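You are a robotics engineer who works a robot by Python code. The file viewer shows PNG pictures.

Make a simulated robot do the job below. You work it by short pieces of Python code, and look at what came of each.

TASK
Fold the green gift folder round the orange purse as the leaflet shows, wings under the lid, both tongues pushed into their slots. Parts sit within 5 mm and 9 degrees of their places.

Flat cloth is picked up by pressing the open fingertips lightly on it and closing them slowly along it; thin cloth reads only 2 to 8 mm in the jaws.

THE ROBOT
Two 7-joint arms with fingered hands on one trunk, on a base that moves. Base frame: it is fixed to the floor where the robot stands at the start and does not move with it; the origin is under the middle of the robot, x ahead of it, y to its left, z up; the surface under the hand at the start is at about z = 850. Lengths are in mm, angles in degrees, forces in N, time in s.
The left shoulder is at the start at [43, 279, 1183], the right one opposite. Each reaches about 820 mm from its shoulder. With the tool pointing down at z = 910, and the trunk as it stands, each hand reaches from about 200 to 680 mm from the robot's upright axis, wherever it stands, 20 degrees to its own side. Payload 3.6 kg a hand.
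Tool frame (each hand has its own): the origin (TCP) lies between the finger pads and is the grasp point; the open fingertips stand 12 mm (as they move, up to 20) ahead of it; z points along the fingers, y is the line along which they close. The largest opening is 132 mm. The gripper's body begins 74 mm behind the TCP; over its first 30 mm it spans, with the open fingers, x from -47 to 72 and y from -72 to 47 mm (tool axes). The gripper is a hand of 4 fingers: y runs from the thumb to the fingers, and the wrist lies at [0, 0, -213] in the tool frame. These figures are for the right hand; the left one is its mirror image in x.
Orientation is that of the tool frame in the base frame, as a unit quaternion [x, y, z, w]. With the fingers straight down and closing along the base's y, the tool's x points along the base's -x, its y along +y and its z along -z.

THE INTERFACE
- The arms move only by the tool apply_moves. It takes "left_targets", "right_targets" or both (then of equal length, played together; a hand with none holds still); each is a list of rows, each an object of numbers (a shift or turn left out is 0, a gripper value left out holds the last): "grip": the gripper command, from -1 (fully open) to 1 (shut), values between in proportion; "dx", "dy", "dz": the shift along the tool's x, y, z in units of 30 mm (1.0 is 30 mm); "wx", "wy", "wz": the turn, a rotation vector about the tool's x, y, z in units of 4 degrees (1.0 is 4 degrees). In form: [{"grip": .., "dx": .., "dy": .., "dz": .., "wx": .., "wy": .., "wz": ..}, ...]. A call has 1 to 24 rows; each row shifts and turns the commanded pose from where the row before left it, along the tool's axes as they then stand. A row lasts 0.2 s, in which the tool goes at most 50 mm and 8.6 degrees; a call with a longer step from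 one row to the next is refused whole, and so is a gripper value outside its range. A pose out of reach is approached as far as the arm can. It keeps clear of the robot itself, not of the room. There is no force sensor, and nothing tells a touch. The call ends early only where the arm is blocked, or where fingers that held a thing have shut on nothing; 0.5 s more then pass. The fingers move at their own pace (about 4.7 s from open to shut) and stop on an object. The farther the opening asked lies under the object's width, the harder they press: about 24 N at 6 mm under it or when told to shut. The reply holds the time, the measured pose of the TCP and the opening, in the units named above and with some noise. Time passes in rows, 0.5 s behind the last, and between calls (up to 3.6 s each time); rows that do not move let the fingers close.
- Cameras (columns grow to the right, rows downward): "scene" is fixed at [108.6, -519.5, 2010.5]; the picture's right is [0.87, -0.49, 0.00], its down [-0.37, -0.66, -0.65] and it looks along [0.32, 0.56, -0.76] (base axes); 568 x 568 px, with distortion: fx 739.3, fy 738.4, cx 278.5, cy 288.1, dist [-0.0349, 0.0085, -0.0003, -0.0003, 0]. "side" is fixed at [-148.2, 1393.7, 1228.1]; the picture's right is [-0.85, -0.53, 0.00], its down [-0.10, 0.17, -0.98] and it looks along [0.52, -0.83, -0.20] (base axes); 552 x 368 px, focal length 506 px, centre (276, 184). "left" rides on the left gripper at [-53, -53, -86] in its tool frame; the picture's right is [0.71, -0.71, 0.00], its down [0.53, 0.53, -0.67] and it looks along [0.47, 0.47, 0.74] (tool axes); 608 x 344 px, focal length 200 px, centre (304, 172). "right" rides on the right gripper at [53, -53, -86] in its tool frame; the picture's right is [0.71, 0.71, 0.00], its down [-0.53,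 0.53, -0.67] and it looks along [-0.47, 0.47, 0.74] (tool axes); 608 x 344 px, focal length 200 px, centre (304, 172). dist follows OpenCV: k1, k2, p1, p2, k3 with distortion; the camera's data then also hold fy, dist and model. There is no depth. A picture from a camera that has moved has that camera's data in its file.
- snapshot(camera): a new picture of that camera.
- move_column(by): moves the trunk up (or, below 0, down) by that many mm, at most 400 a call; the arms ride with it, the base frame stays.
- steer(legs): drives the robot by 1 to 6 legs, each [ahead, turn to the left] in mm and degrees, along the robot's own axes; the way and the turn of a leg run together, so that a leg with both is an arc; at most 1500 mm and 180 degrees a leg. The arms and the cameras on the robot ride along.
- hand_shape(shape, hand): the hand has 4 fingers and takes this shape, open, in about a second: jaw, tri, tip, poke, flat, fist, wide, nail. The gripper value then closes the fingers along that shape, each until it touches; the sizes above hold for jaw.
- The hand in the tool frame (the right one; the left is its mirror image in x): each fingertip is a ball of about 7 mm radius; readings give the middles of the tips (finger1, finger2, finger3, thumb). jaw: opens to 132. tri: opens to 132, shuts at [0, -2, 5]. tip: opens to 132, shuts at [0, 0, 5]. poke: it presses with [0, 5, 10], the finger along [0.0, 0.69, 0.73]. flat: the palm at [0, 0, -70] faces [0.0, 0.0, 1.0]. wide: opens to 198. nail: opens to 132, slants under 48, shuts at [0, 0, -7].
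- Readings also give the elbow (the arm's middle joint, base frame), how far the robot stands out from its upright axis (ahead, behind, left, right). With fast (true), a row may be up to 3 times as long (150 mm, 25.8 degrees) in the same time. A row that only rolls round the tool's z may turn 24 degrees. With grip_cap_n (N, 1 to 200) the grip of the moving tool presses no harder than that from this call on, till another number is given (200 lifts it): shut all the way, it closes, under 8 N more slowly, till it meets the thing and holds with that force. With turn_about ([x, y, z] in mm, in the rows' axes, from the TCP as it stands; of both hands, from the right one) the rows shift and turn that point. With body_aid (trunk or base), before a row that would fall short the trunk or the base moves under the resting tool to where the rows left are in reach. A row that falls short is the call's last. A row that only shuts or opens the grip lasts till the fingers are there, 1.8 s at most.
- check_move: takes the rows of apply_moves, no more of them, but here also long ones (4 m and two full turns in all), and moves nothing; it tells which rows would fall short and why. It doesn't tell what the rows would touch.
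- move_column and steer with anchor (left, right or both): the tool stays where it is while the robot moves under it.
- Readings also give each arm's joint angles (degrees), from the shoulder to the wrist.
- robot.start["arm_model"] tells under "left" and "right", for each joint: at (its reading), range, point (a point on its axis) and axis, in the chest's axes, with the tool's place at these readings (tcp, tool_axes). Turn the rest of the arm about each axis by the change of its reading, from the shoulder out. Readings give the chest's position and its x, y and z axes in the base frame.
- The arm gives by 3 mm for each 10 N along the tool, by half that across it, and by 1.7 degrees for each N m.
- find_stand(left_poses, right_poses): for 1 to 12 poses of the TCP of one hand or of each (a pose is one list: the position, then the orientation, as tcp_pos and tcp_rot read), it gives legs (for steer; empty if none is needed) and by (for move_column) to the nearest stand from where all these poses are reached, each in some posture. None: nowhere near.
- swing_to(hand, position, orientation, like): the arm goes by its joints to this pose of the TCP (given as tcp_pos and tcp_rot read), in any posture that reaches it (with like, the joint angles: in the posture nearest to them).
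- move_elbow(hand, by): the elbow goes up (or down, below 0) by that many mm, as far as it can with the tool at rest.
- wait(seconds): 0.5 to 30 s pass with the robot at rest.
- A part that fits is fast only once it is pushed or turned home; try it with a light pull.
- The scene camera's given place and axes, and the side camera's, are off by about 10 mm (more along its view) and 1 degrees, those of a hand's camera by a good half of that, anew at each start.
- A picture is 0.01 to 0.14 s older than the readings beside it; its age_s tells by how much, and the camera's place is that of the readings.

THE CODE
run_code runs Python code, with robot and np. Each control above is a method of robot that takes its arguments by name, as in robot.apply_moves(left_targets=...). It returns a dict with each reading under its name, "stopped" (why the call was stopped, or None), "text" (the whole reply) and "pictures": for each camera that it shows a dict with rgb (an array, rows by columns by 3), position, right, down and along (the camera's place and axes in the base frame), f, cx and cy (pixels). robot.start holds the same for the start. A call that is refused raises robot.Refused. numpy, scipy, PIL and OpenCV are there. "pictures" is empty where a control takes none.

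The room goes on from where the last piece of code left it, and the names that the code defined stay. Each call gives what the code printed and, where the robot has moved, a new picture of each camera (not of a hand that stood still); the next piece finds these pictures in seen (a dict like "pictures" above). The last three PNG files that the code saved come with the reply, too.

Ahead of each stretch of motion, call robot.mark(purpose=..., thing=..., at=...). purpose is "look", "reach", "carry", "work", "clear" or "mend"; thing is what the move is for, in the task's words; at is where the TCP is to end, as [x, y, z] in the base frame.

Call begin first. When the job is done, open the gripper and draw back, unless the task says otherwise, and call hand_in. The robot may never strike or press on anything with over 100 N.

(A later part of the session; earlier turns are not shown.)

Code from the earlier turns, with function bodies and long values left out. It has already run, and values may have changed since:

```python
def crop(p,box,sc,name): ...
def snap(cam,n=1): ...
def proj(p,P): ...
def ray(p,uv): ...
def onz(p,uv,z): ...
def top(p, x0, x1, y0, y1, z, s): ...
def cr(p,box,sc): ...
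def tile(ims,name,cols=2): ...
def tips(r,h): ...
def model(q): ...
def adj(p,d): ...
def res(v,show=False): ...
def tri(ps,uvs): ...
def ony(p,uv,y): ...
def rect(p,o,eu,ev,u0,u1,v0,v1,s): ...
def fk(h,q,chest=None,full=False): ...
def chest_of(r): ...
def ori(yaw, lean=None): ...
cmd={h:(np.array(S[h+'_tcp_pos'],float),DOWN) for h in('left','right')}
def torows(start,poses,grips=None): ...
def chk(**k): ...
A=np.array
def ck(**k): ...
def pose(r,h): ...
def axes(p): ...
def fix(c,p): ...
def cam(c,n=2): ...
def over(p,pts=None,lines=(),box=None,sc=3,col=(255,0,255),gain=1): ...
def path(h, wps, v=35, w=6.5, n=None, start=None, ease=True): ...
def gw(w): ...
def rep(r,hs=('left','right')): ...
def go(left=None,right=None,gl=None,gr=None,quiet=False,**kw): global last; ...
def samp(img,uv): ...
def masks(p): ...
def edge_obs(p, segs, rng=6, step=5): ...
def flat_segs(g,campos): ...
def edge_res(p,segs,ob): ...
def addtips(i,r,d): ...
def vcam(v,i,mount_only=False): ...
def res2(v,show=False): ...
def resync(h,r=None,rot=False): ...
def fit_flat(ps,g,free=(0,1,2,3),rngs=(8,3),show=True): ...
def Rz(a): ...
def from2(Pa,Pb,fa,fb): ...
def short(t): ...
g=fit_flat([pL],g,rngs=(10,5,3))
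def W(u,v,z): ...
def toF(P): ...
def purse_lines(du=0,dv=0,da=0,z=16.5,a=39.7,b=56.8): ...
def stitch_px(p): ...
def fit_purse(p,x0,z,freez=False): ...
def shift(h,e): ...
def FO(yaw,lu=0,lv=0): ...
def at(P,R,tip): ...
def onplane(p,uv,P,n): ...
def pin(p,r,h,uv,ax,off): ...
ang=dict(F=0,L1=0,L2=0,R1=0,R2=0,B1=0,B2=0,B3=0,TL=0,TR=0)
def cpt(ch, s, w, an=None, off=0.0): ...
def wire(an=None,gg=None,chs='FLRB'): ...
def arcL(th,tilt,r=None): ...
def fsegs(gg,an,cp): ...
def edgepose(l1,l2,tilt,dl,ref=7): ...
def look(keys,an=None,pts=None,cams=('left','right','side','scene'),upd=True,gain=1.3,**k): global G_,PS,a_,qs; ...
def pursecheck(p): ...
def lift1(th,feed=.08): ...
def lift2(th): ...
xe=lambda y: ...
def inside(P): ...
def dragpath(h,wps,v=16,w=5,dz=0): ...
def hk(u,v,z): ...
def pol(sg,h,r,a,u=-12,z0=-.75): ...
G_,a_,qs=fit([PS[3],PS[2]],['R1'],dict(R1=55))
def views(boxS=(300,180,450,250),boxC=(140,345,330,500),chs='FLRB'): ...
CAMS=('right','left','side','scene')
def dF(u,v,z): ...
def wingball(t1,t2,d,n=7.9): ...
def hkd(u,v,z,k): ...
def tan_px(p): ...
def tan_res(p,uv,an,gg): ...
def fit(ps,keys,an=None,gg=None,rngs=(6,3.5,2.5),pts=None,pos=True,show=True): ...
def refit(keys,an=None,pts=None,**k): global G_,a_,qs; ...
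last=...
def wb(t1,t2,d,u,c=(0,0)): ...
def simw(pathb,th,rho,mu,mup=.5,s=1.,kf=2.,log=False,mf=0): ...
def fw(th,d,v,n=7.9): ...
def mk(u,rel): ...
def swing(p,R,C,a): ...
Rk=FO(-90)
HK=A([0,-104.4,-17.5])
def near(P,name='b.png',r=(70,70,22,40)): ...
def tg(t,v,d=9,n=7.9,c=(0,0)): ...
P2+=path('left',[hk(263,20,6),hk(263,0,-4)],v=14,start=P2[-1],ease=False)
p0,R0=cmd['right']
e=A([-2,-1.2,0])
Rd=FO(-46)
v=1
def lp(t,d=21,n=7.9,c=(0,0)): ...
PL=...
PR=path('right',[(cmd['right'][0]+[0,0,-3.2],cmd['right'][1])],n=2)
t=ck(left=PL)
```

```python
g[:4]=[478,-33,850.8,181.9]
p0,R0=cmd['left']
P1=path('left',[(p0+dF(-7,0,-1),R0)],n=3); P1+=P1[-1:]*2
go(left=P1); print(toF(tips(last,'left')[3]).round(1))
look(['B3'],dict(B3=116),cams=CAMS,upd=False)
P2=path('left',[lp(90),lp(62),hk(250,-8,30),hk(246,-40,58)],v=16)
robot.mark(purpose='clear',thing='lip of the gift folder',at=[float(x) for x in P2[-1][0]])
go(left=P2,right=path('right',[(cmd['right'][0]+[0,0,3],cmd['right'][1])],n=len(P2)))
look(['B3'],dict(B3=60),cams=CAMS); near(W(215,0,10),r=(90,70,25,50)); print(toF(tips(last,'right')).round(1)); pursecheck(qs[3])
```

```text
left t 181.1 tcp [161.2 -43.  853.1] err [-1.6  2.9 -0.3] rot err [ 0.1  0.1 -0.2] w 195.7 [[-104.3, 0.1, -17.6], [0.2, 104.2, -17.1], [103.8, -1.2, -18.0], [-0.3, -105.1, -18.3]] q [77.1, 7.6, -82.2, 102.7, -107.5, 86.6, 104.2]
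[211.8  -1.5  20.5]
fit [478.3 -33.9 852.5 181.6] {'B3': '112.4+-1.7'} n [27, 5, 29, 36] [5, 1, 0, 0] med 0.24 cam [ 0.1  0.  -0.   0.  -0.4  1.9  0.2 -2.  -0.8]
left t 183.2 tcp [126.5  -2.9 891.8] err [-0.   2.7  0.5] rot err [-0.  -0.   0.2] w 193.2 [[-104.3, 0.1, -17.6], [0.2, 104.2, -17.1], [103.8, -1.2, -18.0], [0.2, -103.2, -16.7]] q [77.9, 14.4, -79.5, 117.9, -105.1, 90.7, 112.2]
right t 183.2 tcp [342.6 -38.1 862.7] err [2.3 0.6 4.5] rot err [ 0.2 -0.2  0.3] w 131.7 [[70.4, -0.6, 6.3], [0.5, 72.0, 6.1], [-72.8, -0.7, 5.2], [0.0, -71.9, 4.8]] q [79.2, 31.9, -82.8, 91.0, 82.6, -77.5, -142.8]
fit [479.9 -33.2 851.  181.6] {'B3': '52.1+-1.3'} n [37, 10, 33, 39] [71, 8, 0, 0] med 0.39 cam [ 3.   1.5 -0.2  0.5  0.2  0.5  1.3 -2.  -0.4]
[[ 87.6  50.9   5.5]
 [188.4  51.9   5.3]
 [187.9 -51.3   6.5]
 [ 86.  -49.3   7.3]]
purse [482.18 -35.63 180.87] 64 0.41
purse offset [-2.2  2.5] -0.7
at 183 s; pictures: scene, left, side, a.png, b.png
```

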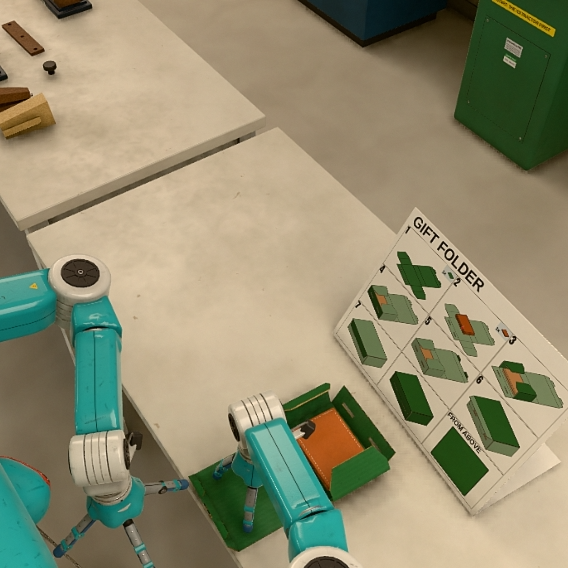

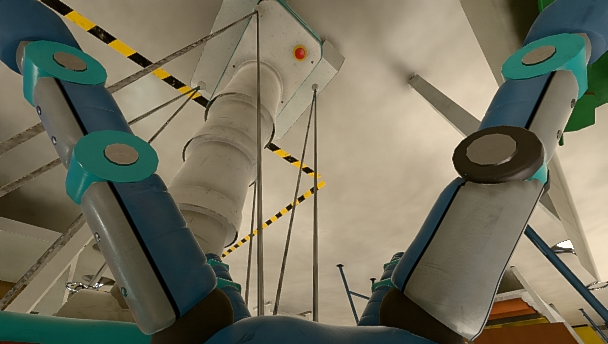

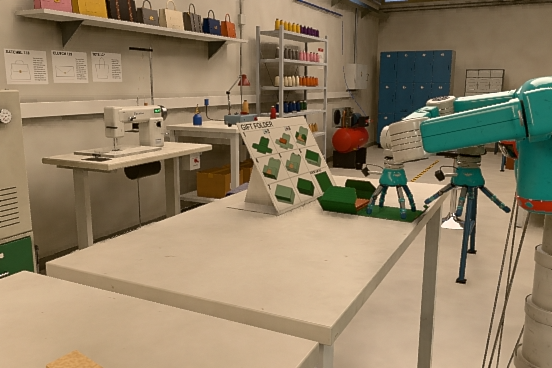

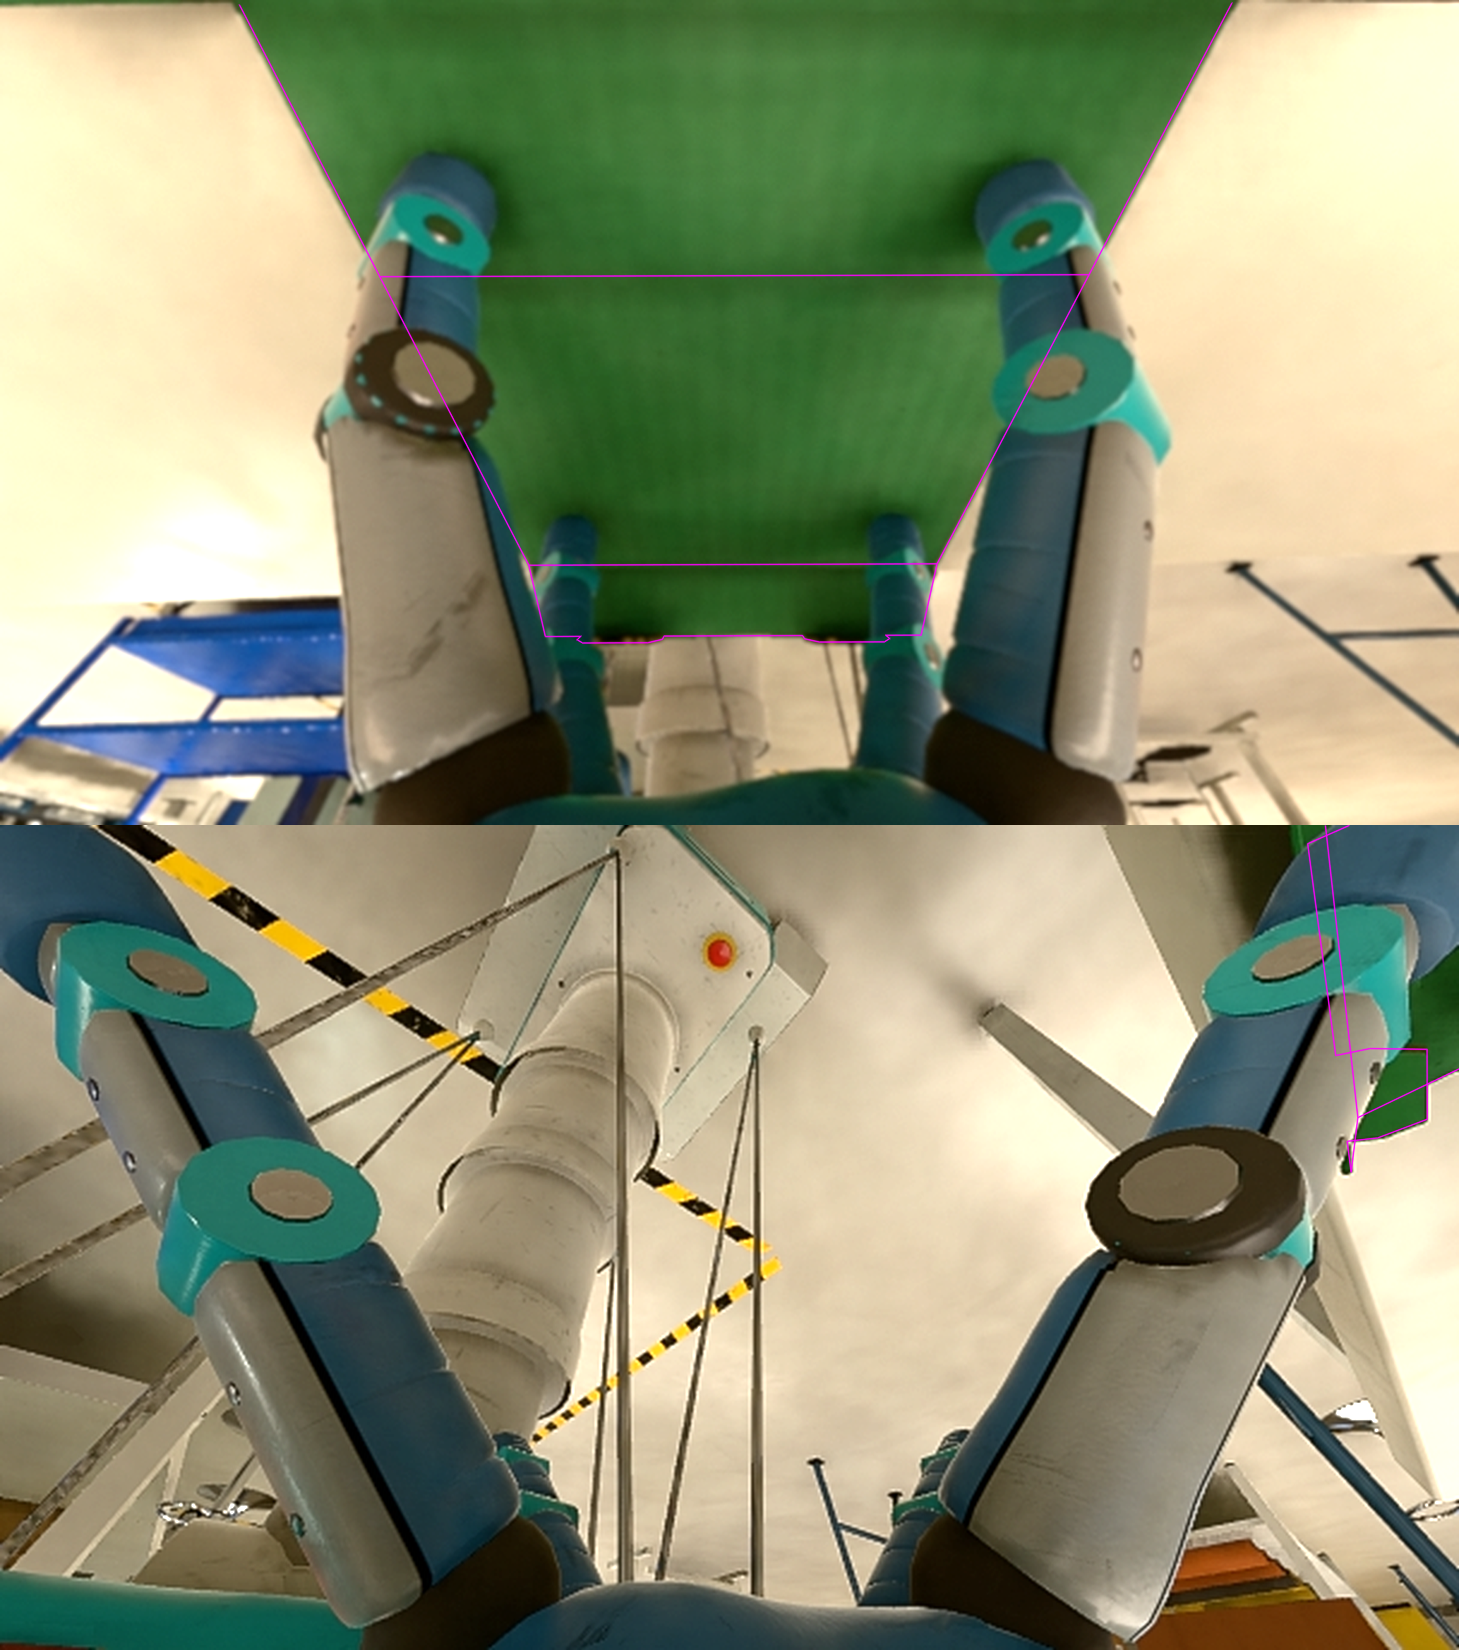

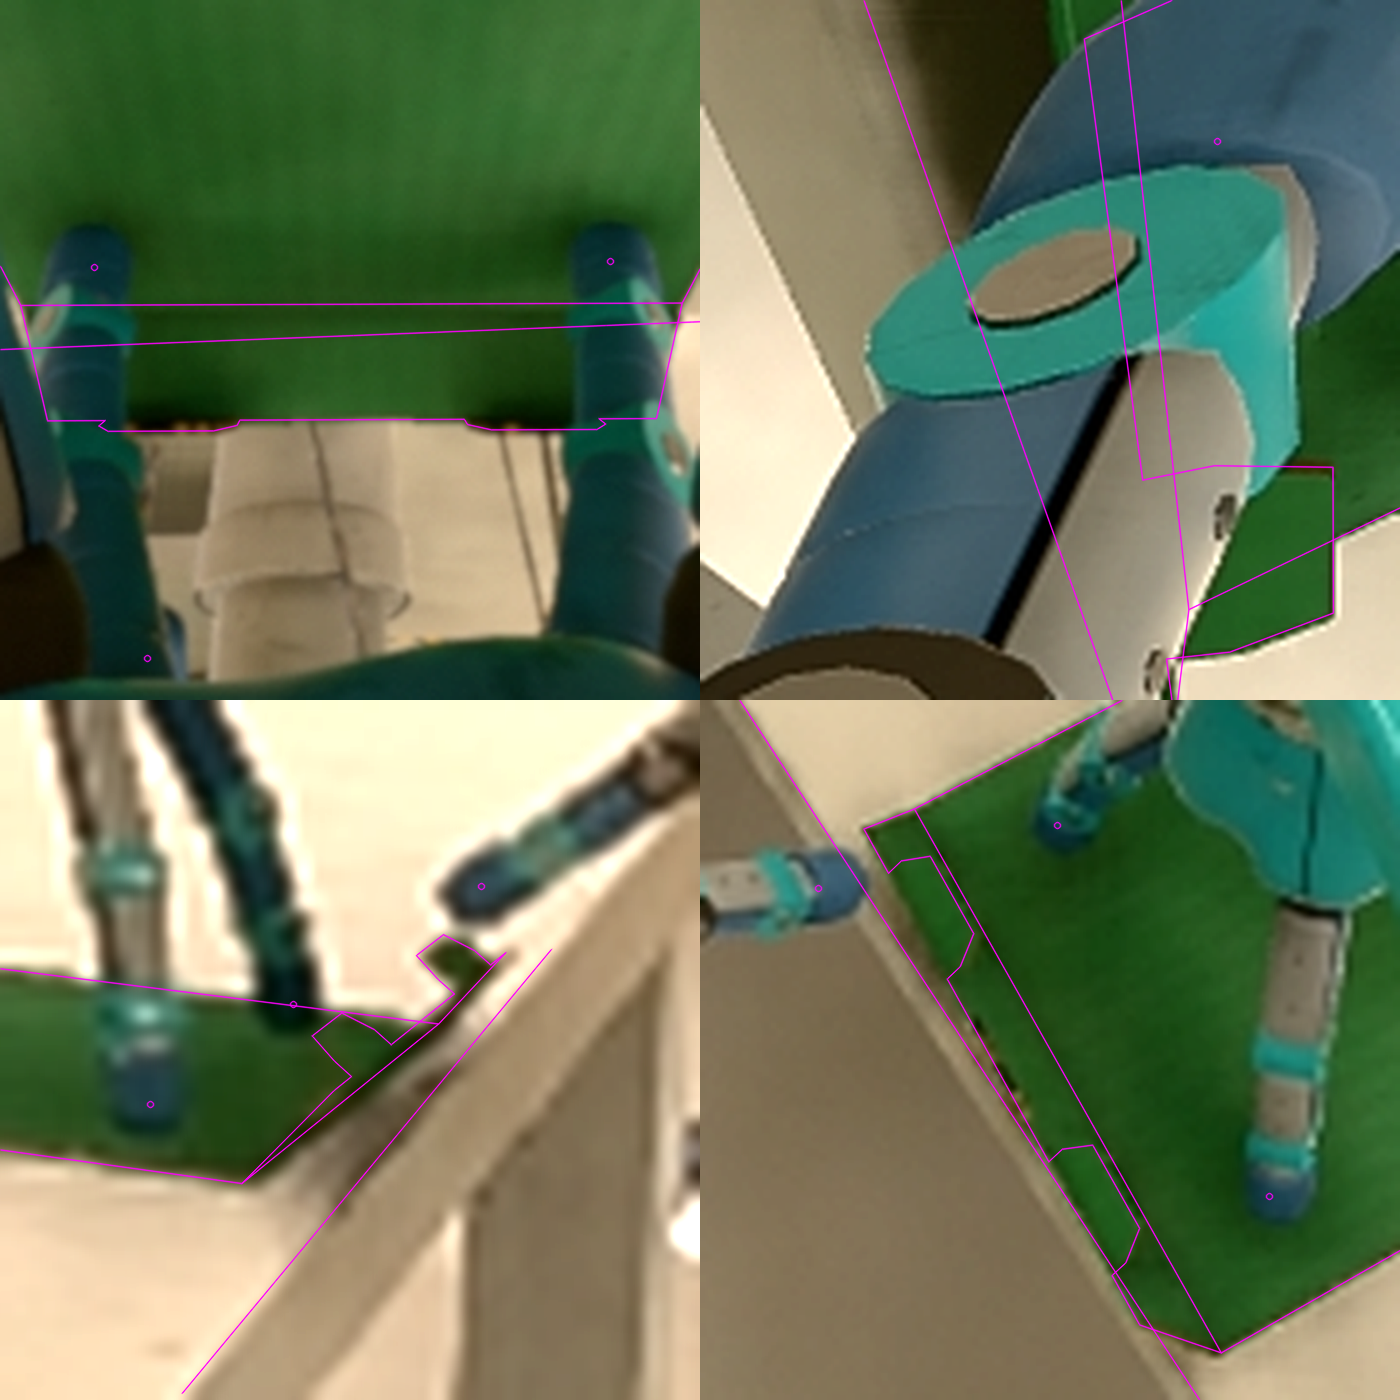

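```python
g[:4]=[479.2,-33.2,851.2,181.6]; ang['B3']=54; p0,R0=cmd['right']; g0=g[:4].copy(); C=A([387,52.7,0])
PR=[cmd['right']]*4+path('right',[swing(p0+[0,0,.5],R0,C,-a) for a in(15,30,45,58)],v=14,w=5)
PL=path('left',[(A([132,110,893.]),ori(50)),(A([140,205,890.]),ori(5)),(A([142,222,888.]),ori(-62))],v=60,w=8.3,n=len(PR),ease=False)
t=ck(left=PL,right=PR); print(len(PR),t); assert t.startswith('every')
robot.mark(purpose='carry',thing='gift folder: lay it along the table edge',at=[float(x) for x in PR[-1][0]])
go(left=PL,right=PR)
g[:3]=C+Rz(-54).apply(g0[:3]-C); g[3]=g0[3]-54
look(['B3'],cams=CAMS,rngs=(16,8,4,2.5)); print(toF(tips(last,'right')).round(1))
views((300,170,470,250),(110,360,350,560))
```

```text
19 every row is in reach
left t 187.5 tcp [141.8 223.6 887.1] err [-0.2  1.6 -0.9] rot err [-0.   0.2 -0.4] w 195.4 [[-104.3, 0.1, -17.6], [0.2, 104.2, -17.1], [103.8, -1.2, -18.0], [-0.3, -105.4, -19.2]] q [81.1, 62.0, -94.6, 139.0, -105.0, 70.5, -65.1]
right t 187.5 tcp [285.3  45.  863.3] err [0.5 1.1 4.6] rot err [ 0.5 -0.2  0.2] w 131.1 [[72.7, 0.2, 5.2], [-0.4, 72.8, 4.2], [-72.8, -0.7, 5.2], [0.0, -73.1, 5.5]] q [78.6, 17.9, -79.5, 87.9, 78.1, -82.1, -74.8]
fit [363.2 -63.9 851.4 124.9] {'B3': '55.6+-0.8'} n [34, 8, 15, 17] [59, 8, 0, 0] med 0.46 cam [ 0.1 -1.  -0.2  1.3  0.3  0.6 -0.1  0.6  0.1]
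[[ 84.4  54.8   6.1]
 [187.3  51.1   7.6]
 [183.1 -52.    7.3]
 [ 80.5 -48.4   6.6]]
at 187 s; pictures: scene, right, left, side, a.png, b.png
```

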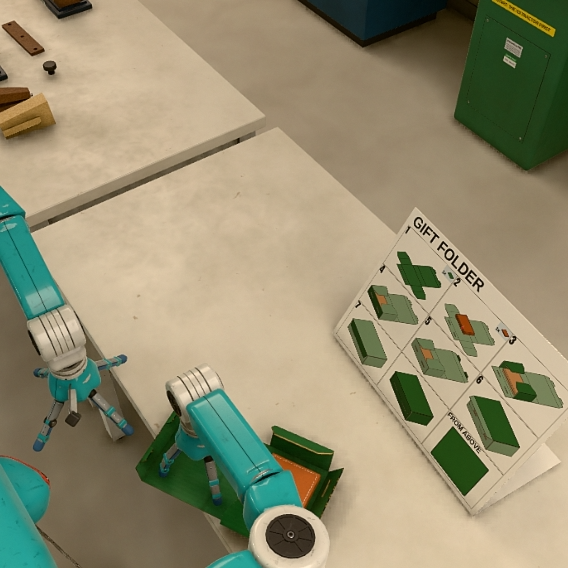

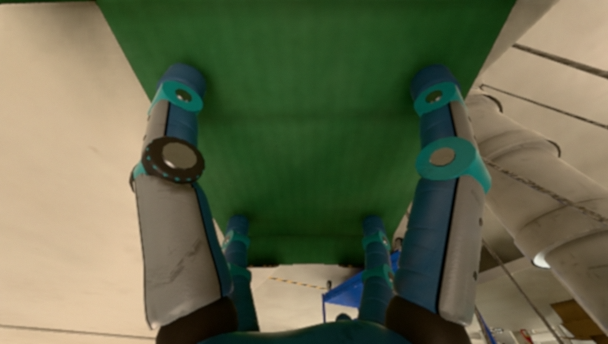

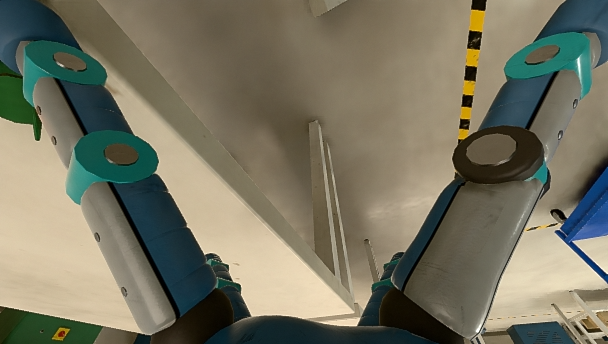

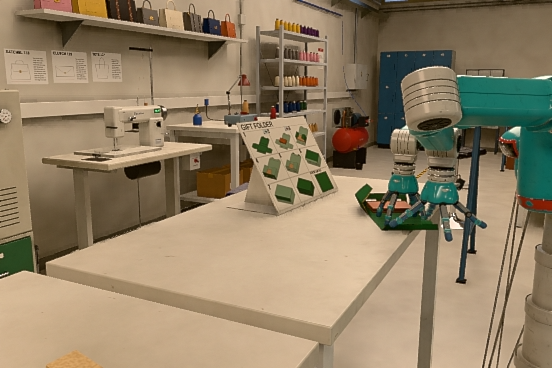

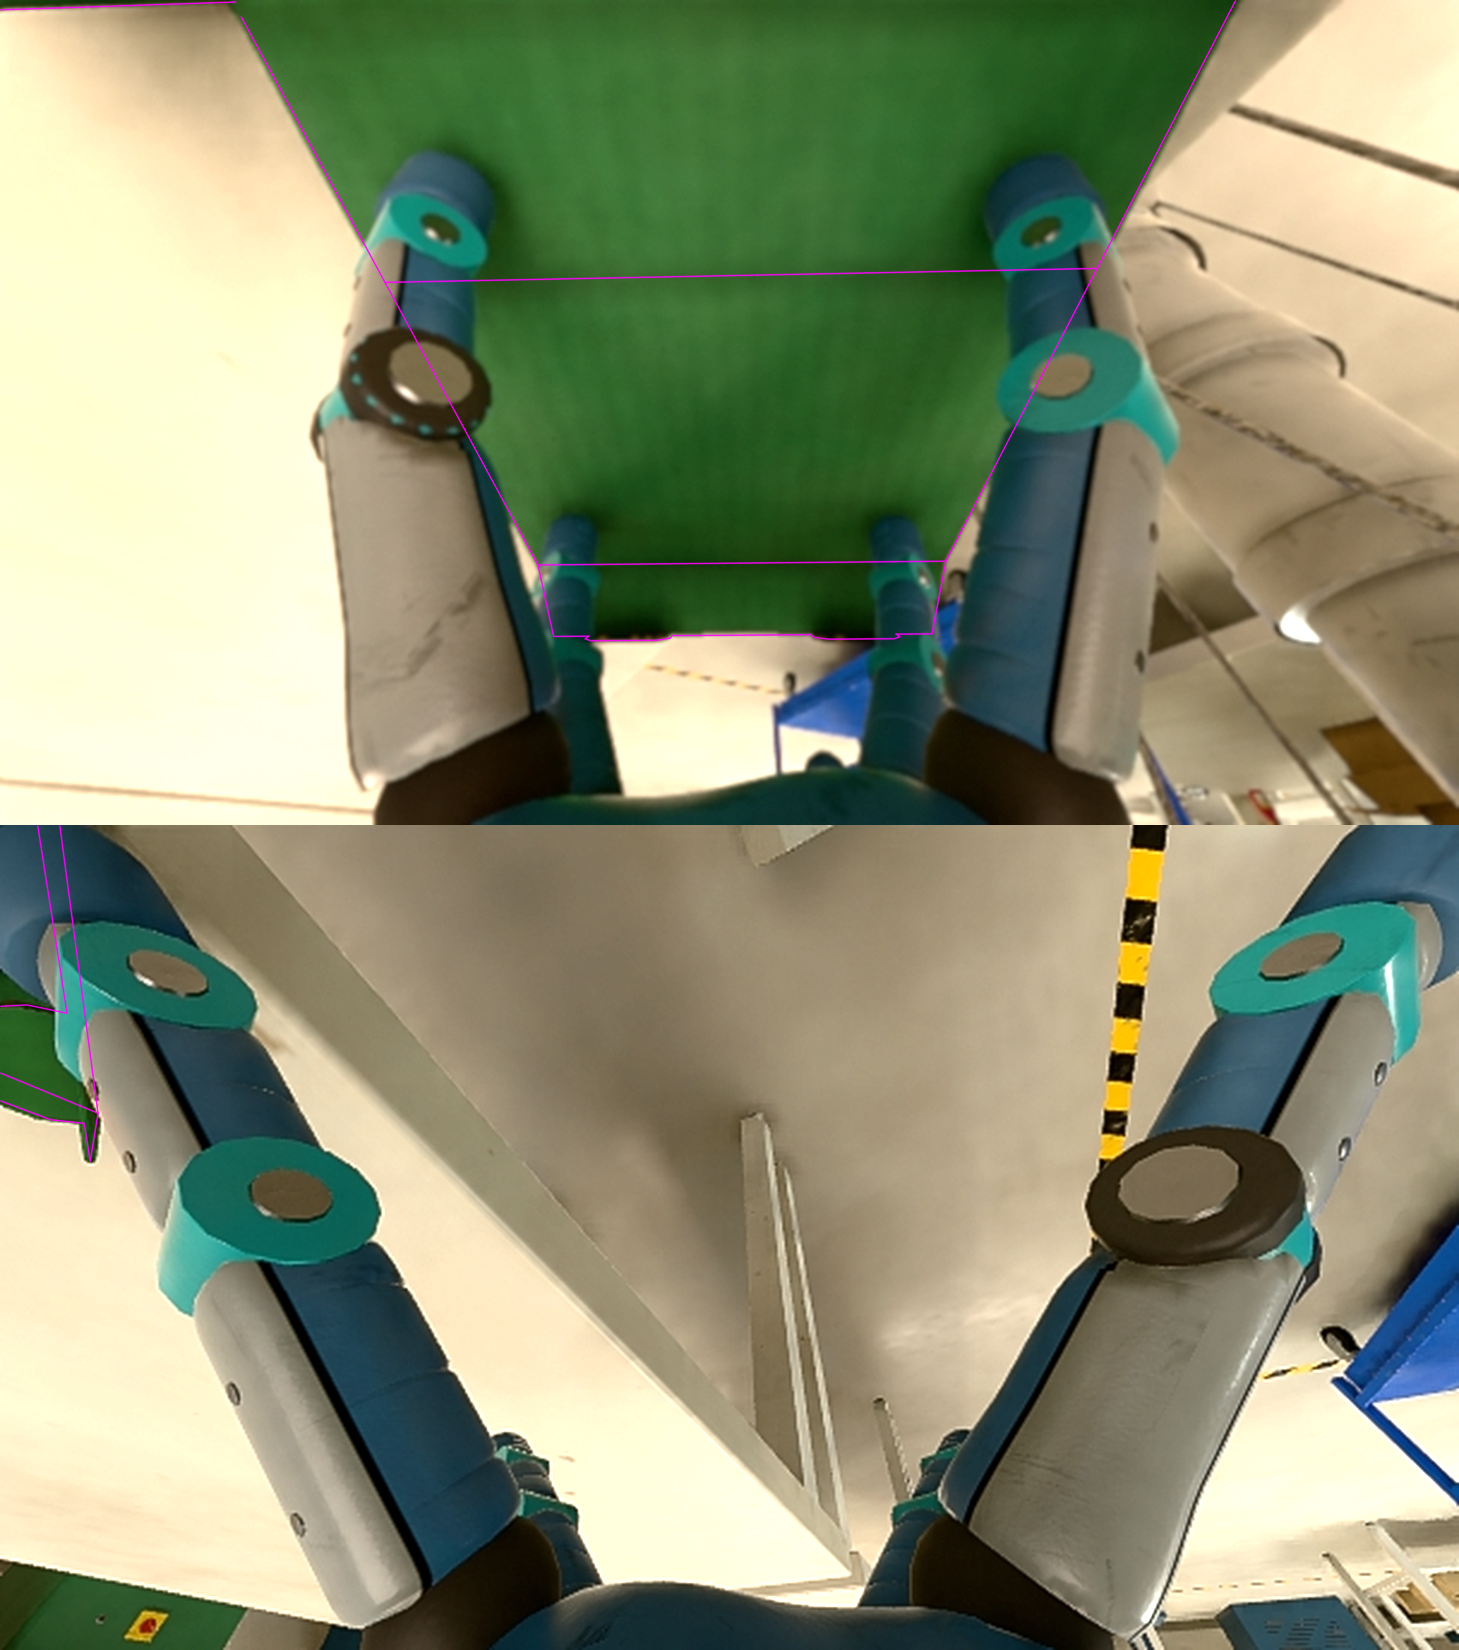

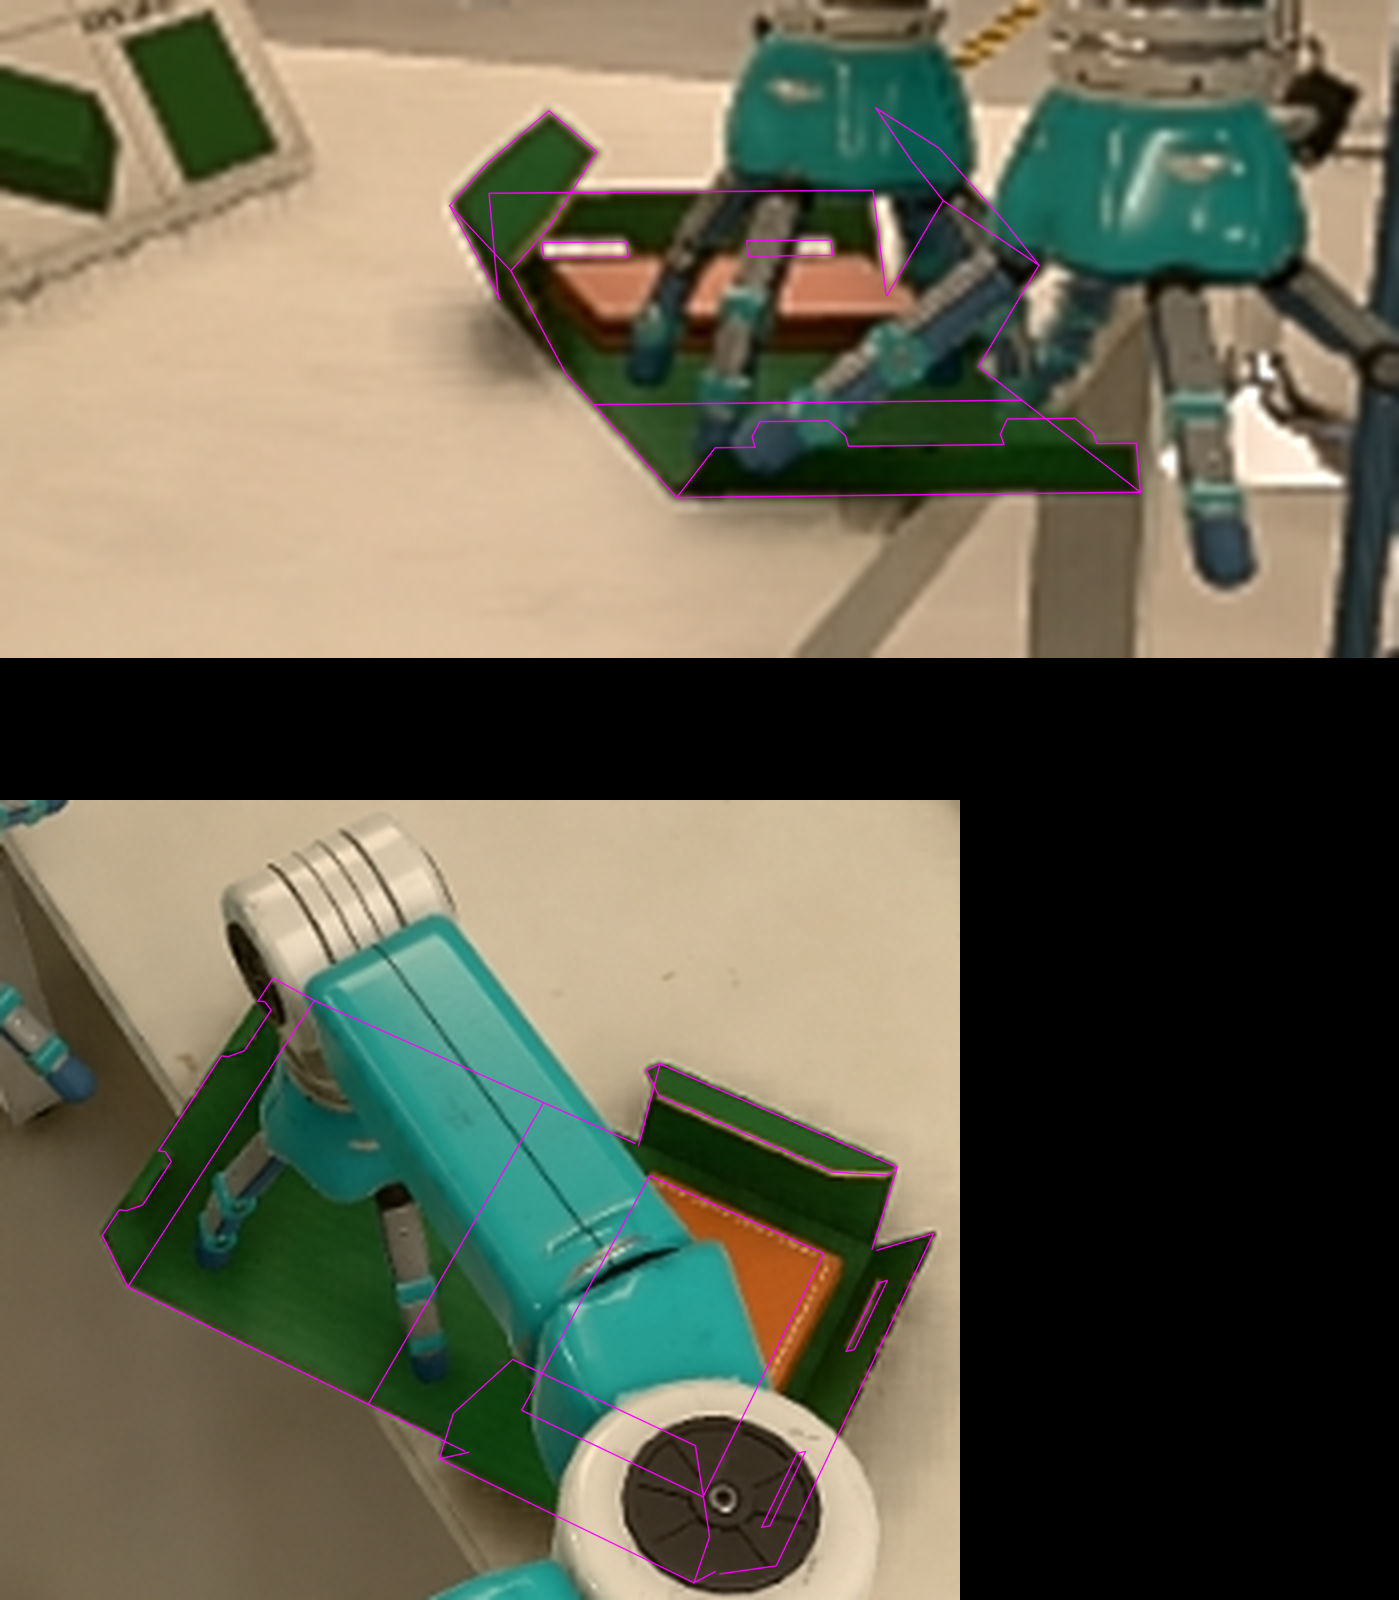

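```python
g[2]=851.2; p0,R0=cmd['right']
Rk=FO(120); HK=A([0,104.2,-17.3]); HF3=A([104.2,0,-17.3])
Rr=FO(-90); HR=A([0,104.2,-17.3]); rk=lambda u,v,z: at(W(u,v,z),Rr,HR)
PR=path('right',[(p0+[0,0,30],R0),(W(112,0,92),FO(-56)),(W(50,2,108),FO(-70)),(W(-40,3,100),FO(-86)),(W(-107,3,62),Rr)],v=38,w=7)
PL=path('left',[hk(243,42,38),hk(242,40,8)],v=30,w=8,n=len(PR))
print(len(PR),ck(left=PL+[hk(232,39,-18),hk(207,38,-22),hk(190,35,50),hk(140,30,115),hk(80,25,140),hk(0,20,115)],right=PR+[rk(-3,3,24)]*6))
Rt=FO(120,lu=18)
print(ck(left=[hk(80,25,140),at(W(0,20,115),Rt,[0,80,0]),at(W(-40,15,50),Rt,[0,80,0])],right=[rk(-3,3,50),rk(-98,0,40),rk(-62,0,22)]))
```

```text
11 every row is in reach
every row is in reach
at 187 s; pictures: scene, side
```

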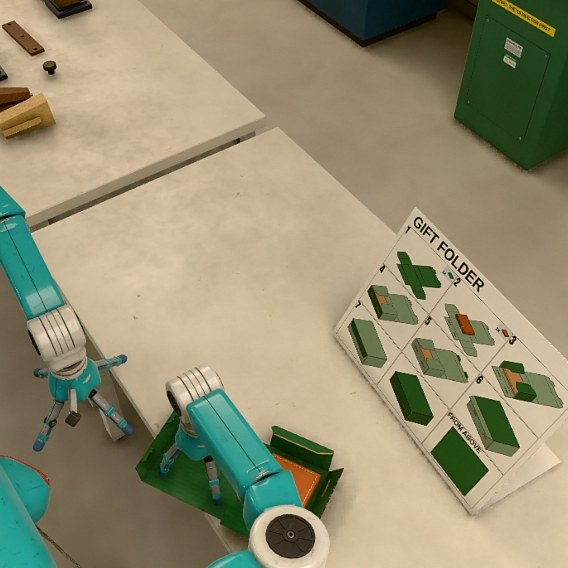

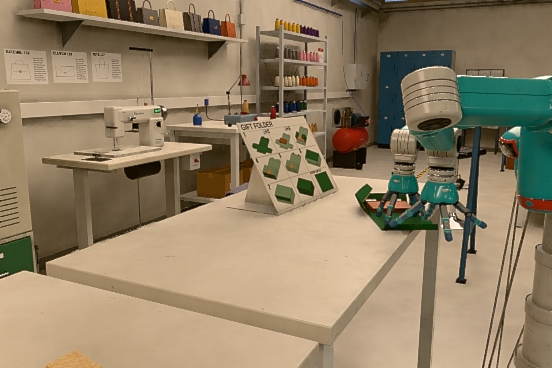

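```python
robot.mark(purpose='reach',thing='orange purse',at=[float(x) for x in rk(-3,3,23)[0]])
go(left=PL,right=PR)
last=robot.hand_shape(shape='wide',hand='right'); rep(last,['right'])
look(['B3','F','L1','R1','TL','TR'],cams=CAMS); print(toF(tips(last,'right')).round(1),toF(tips(last,'left')).round(1))
for i in(0,3): pursecheck(qs[i])
views((300,170,470,250),(110,360,350,560))
```

```text
left t 190.1 tcp [ 99.3 156.3 841.6] err [ 1.7  0.3 -0.3] rot err [ 0.   0.2 -0.3] w 196.1 [[-104.3, 0.1, -17.6], [0.2, 104.2, -17.1], [103.8, -1.2, -18.0], [-0.3, -105.4, -19.2]] q [81.2, 42.8, -102.9, 139.5, -116.9, 70.7, -95.7]
right t 190.1 tcp [ 423.3 -153.8  912.5] err [ 1.4 -0.4 -0.7] rot err [0.3 0.2 0.1] w 131.9 [[73.7, 0.8, 5.3], [-0.3, 71.7, 5.3], [-73.1, -0.4, 5.3], [0.0, -73.1, 5.5]] q [74.7, 46.7, -71.2, 86.9, 85.1, -85.2, -62.5]
right t 191.0 tcp [ 424.6 -153.1  914.7] err [2.7 0.3 1.5] rot err [0.3 0.1 0.3] w 197.2 [[102.4, -0.1, -14.9], [0.5, 102.8, -15.6], [-100.7, -0.3, -14.5], [-0.5, -105.4, -19.1]] q [74.7, 46.6, -71.2, 86.7, 85.1, -85.2, -62.6]
fit [362.4 -63.3 850.4 124.8] {'B3': '55.2+-3.0', 'F': '57.8+-0.5', 'L1': '61.8+-1.1', 'R1': '62.5+-0.6', 'TL': '93.0+-10.5', 'TR': '96.0+-20.0'} n [20, 6, 28, 30] [123, 171, 0, 0] med 0.46 cam [-1.3 -0.2  0.3  0.1  0.2 -0.1 -1.3  0.  -0.4]
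[[-110.1  102.5   79. ]
 [  -6.5    1.4   80.5]
 [-108.9 -100.6   78.9]
 [-214.7   -1.1   82.8]] [[278.4 181.3   9. ]
 [240.3  38.8   8.4]
 [383.3   1.5   9.6]
 [421.7 143.7  10.8]]
purse [360.24 -68.05 124.31] 97 0.34
purse offset [-2.7  4.5] -0.5
purse [362.26 -67.21 124.2 ] 68 0.46
purse offset [-3.1  2.3] -0.6
at 191 s; pictures: scene, right, left, side, a.png, b.png
```

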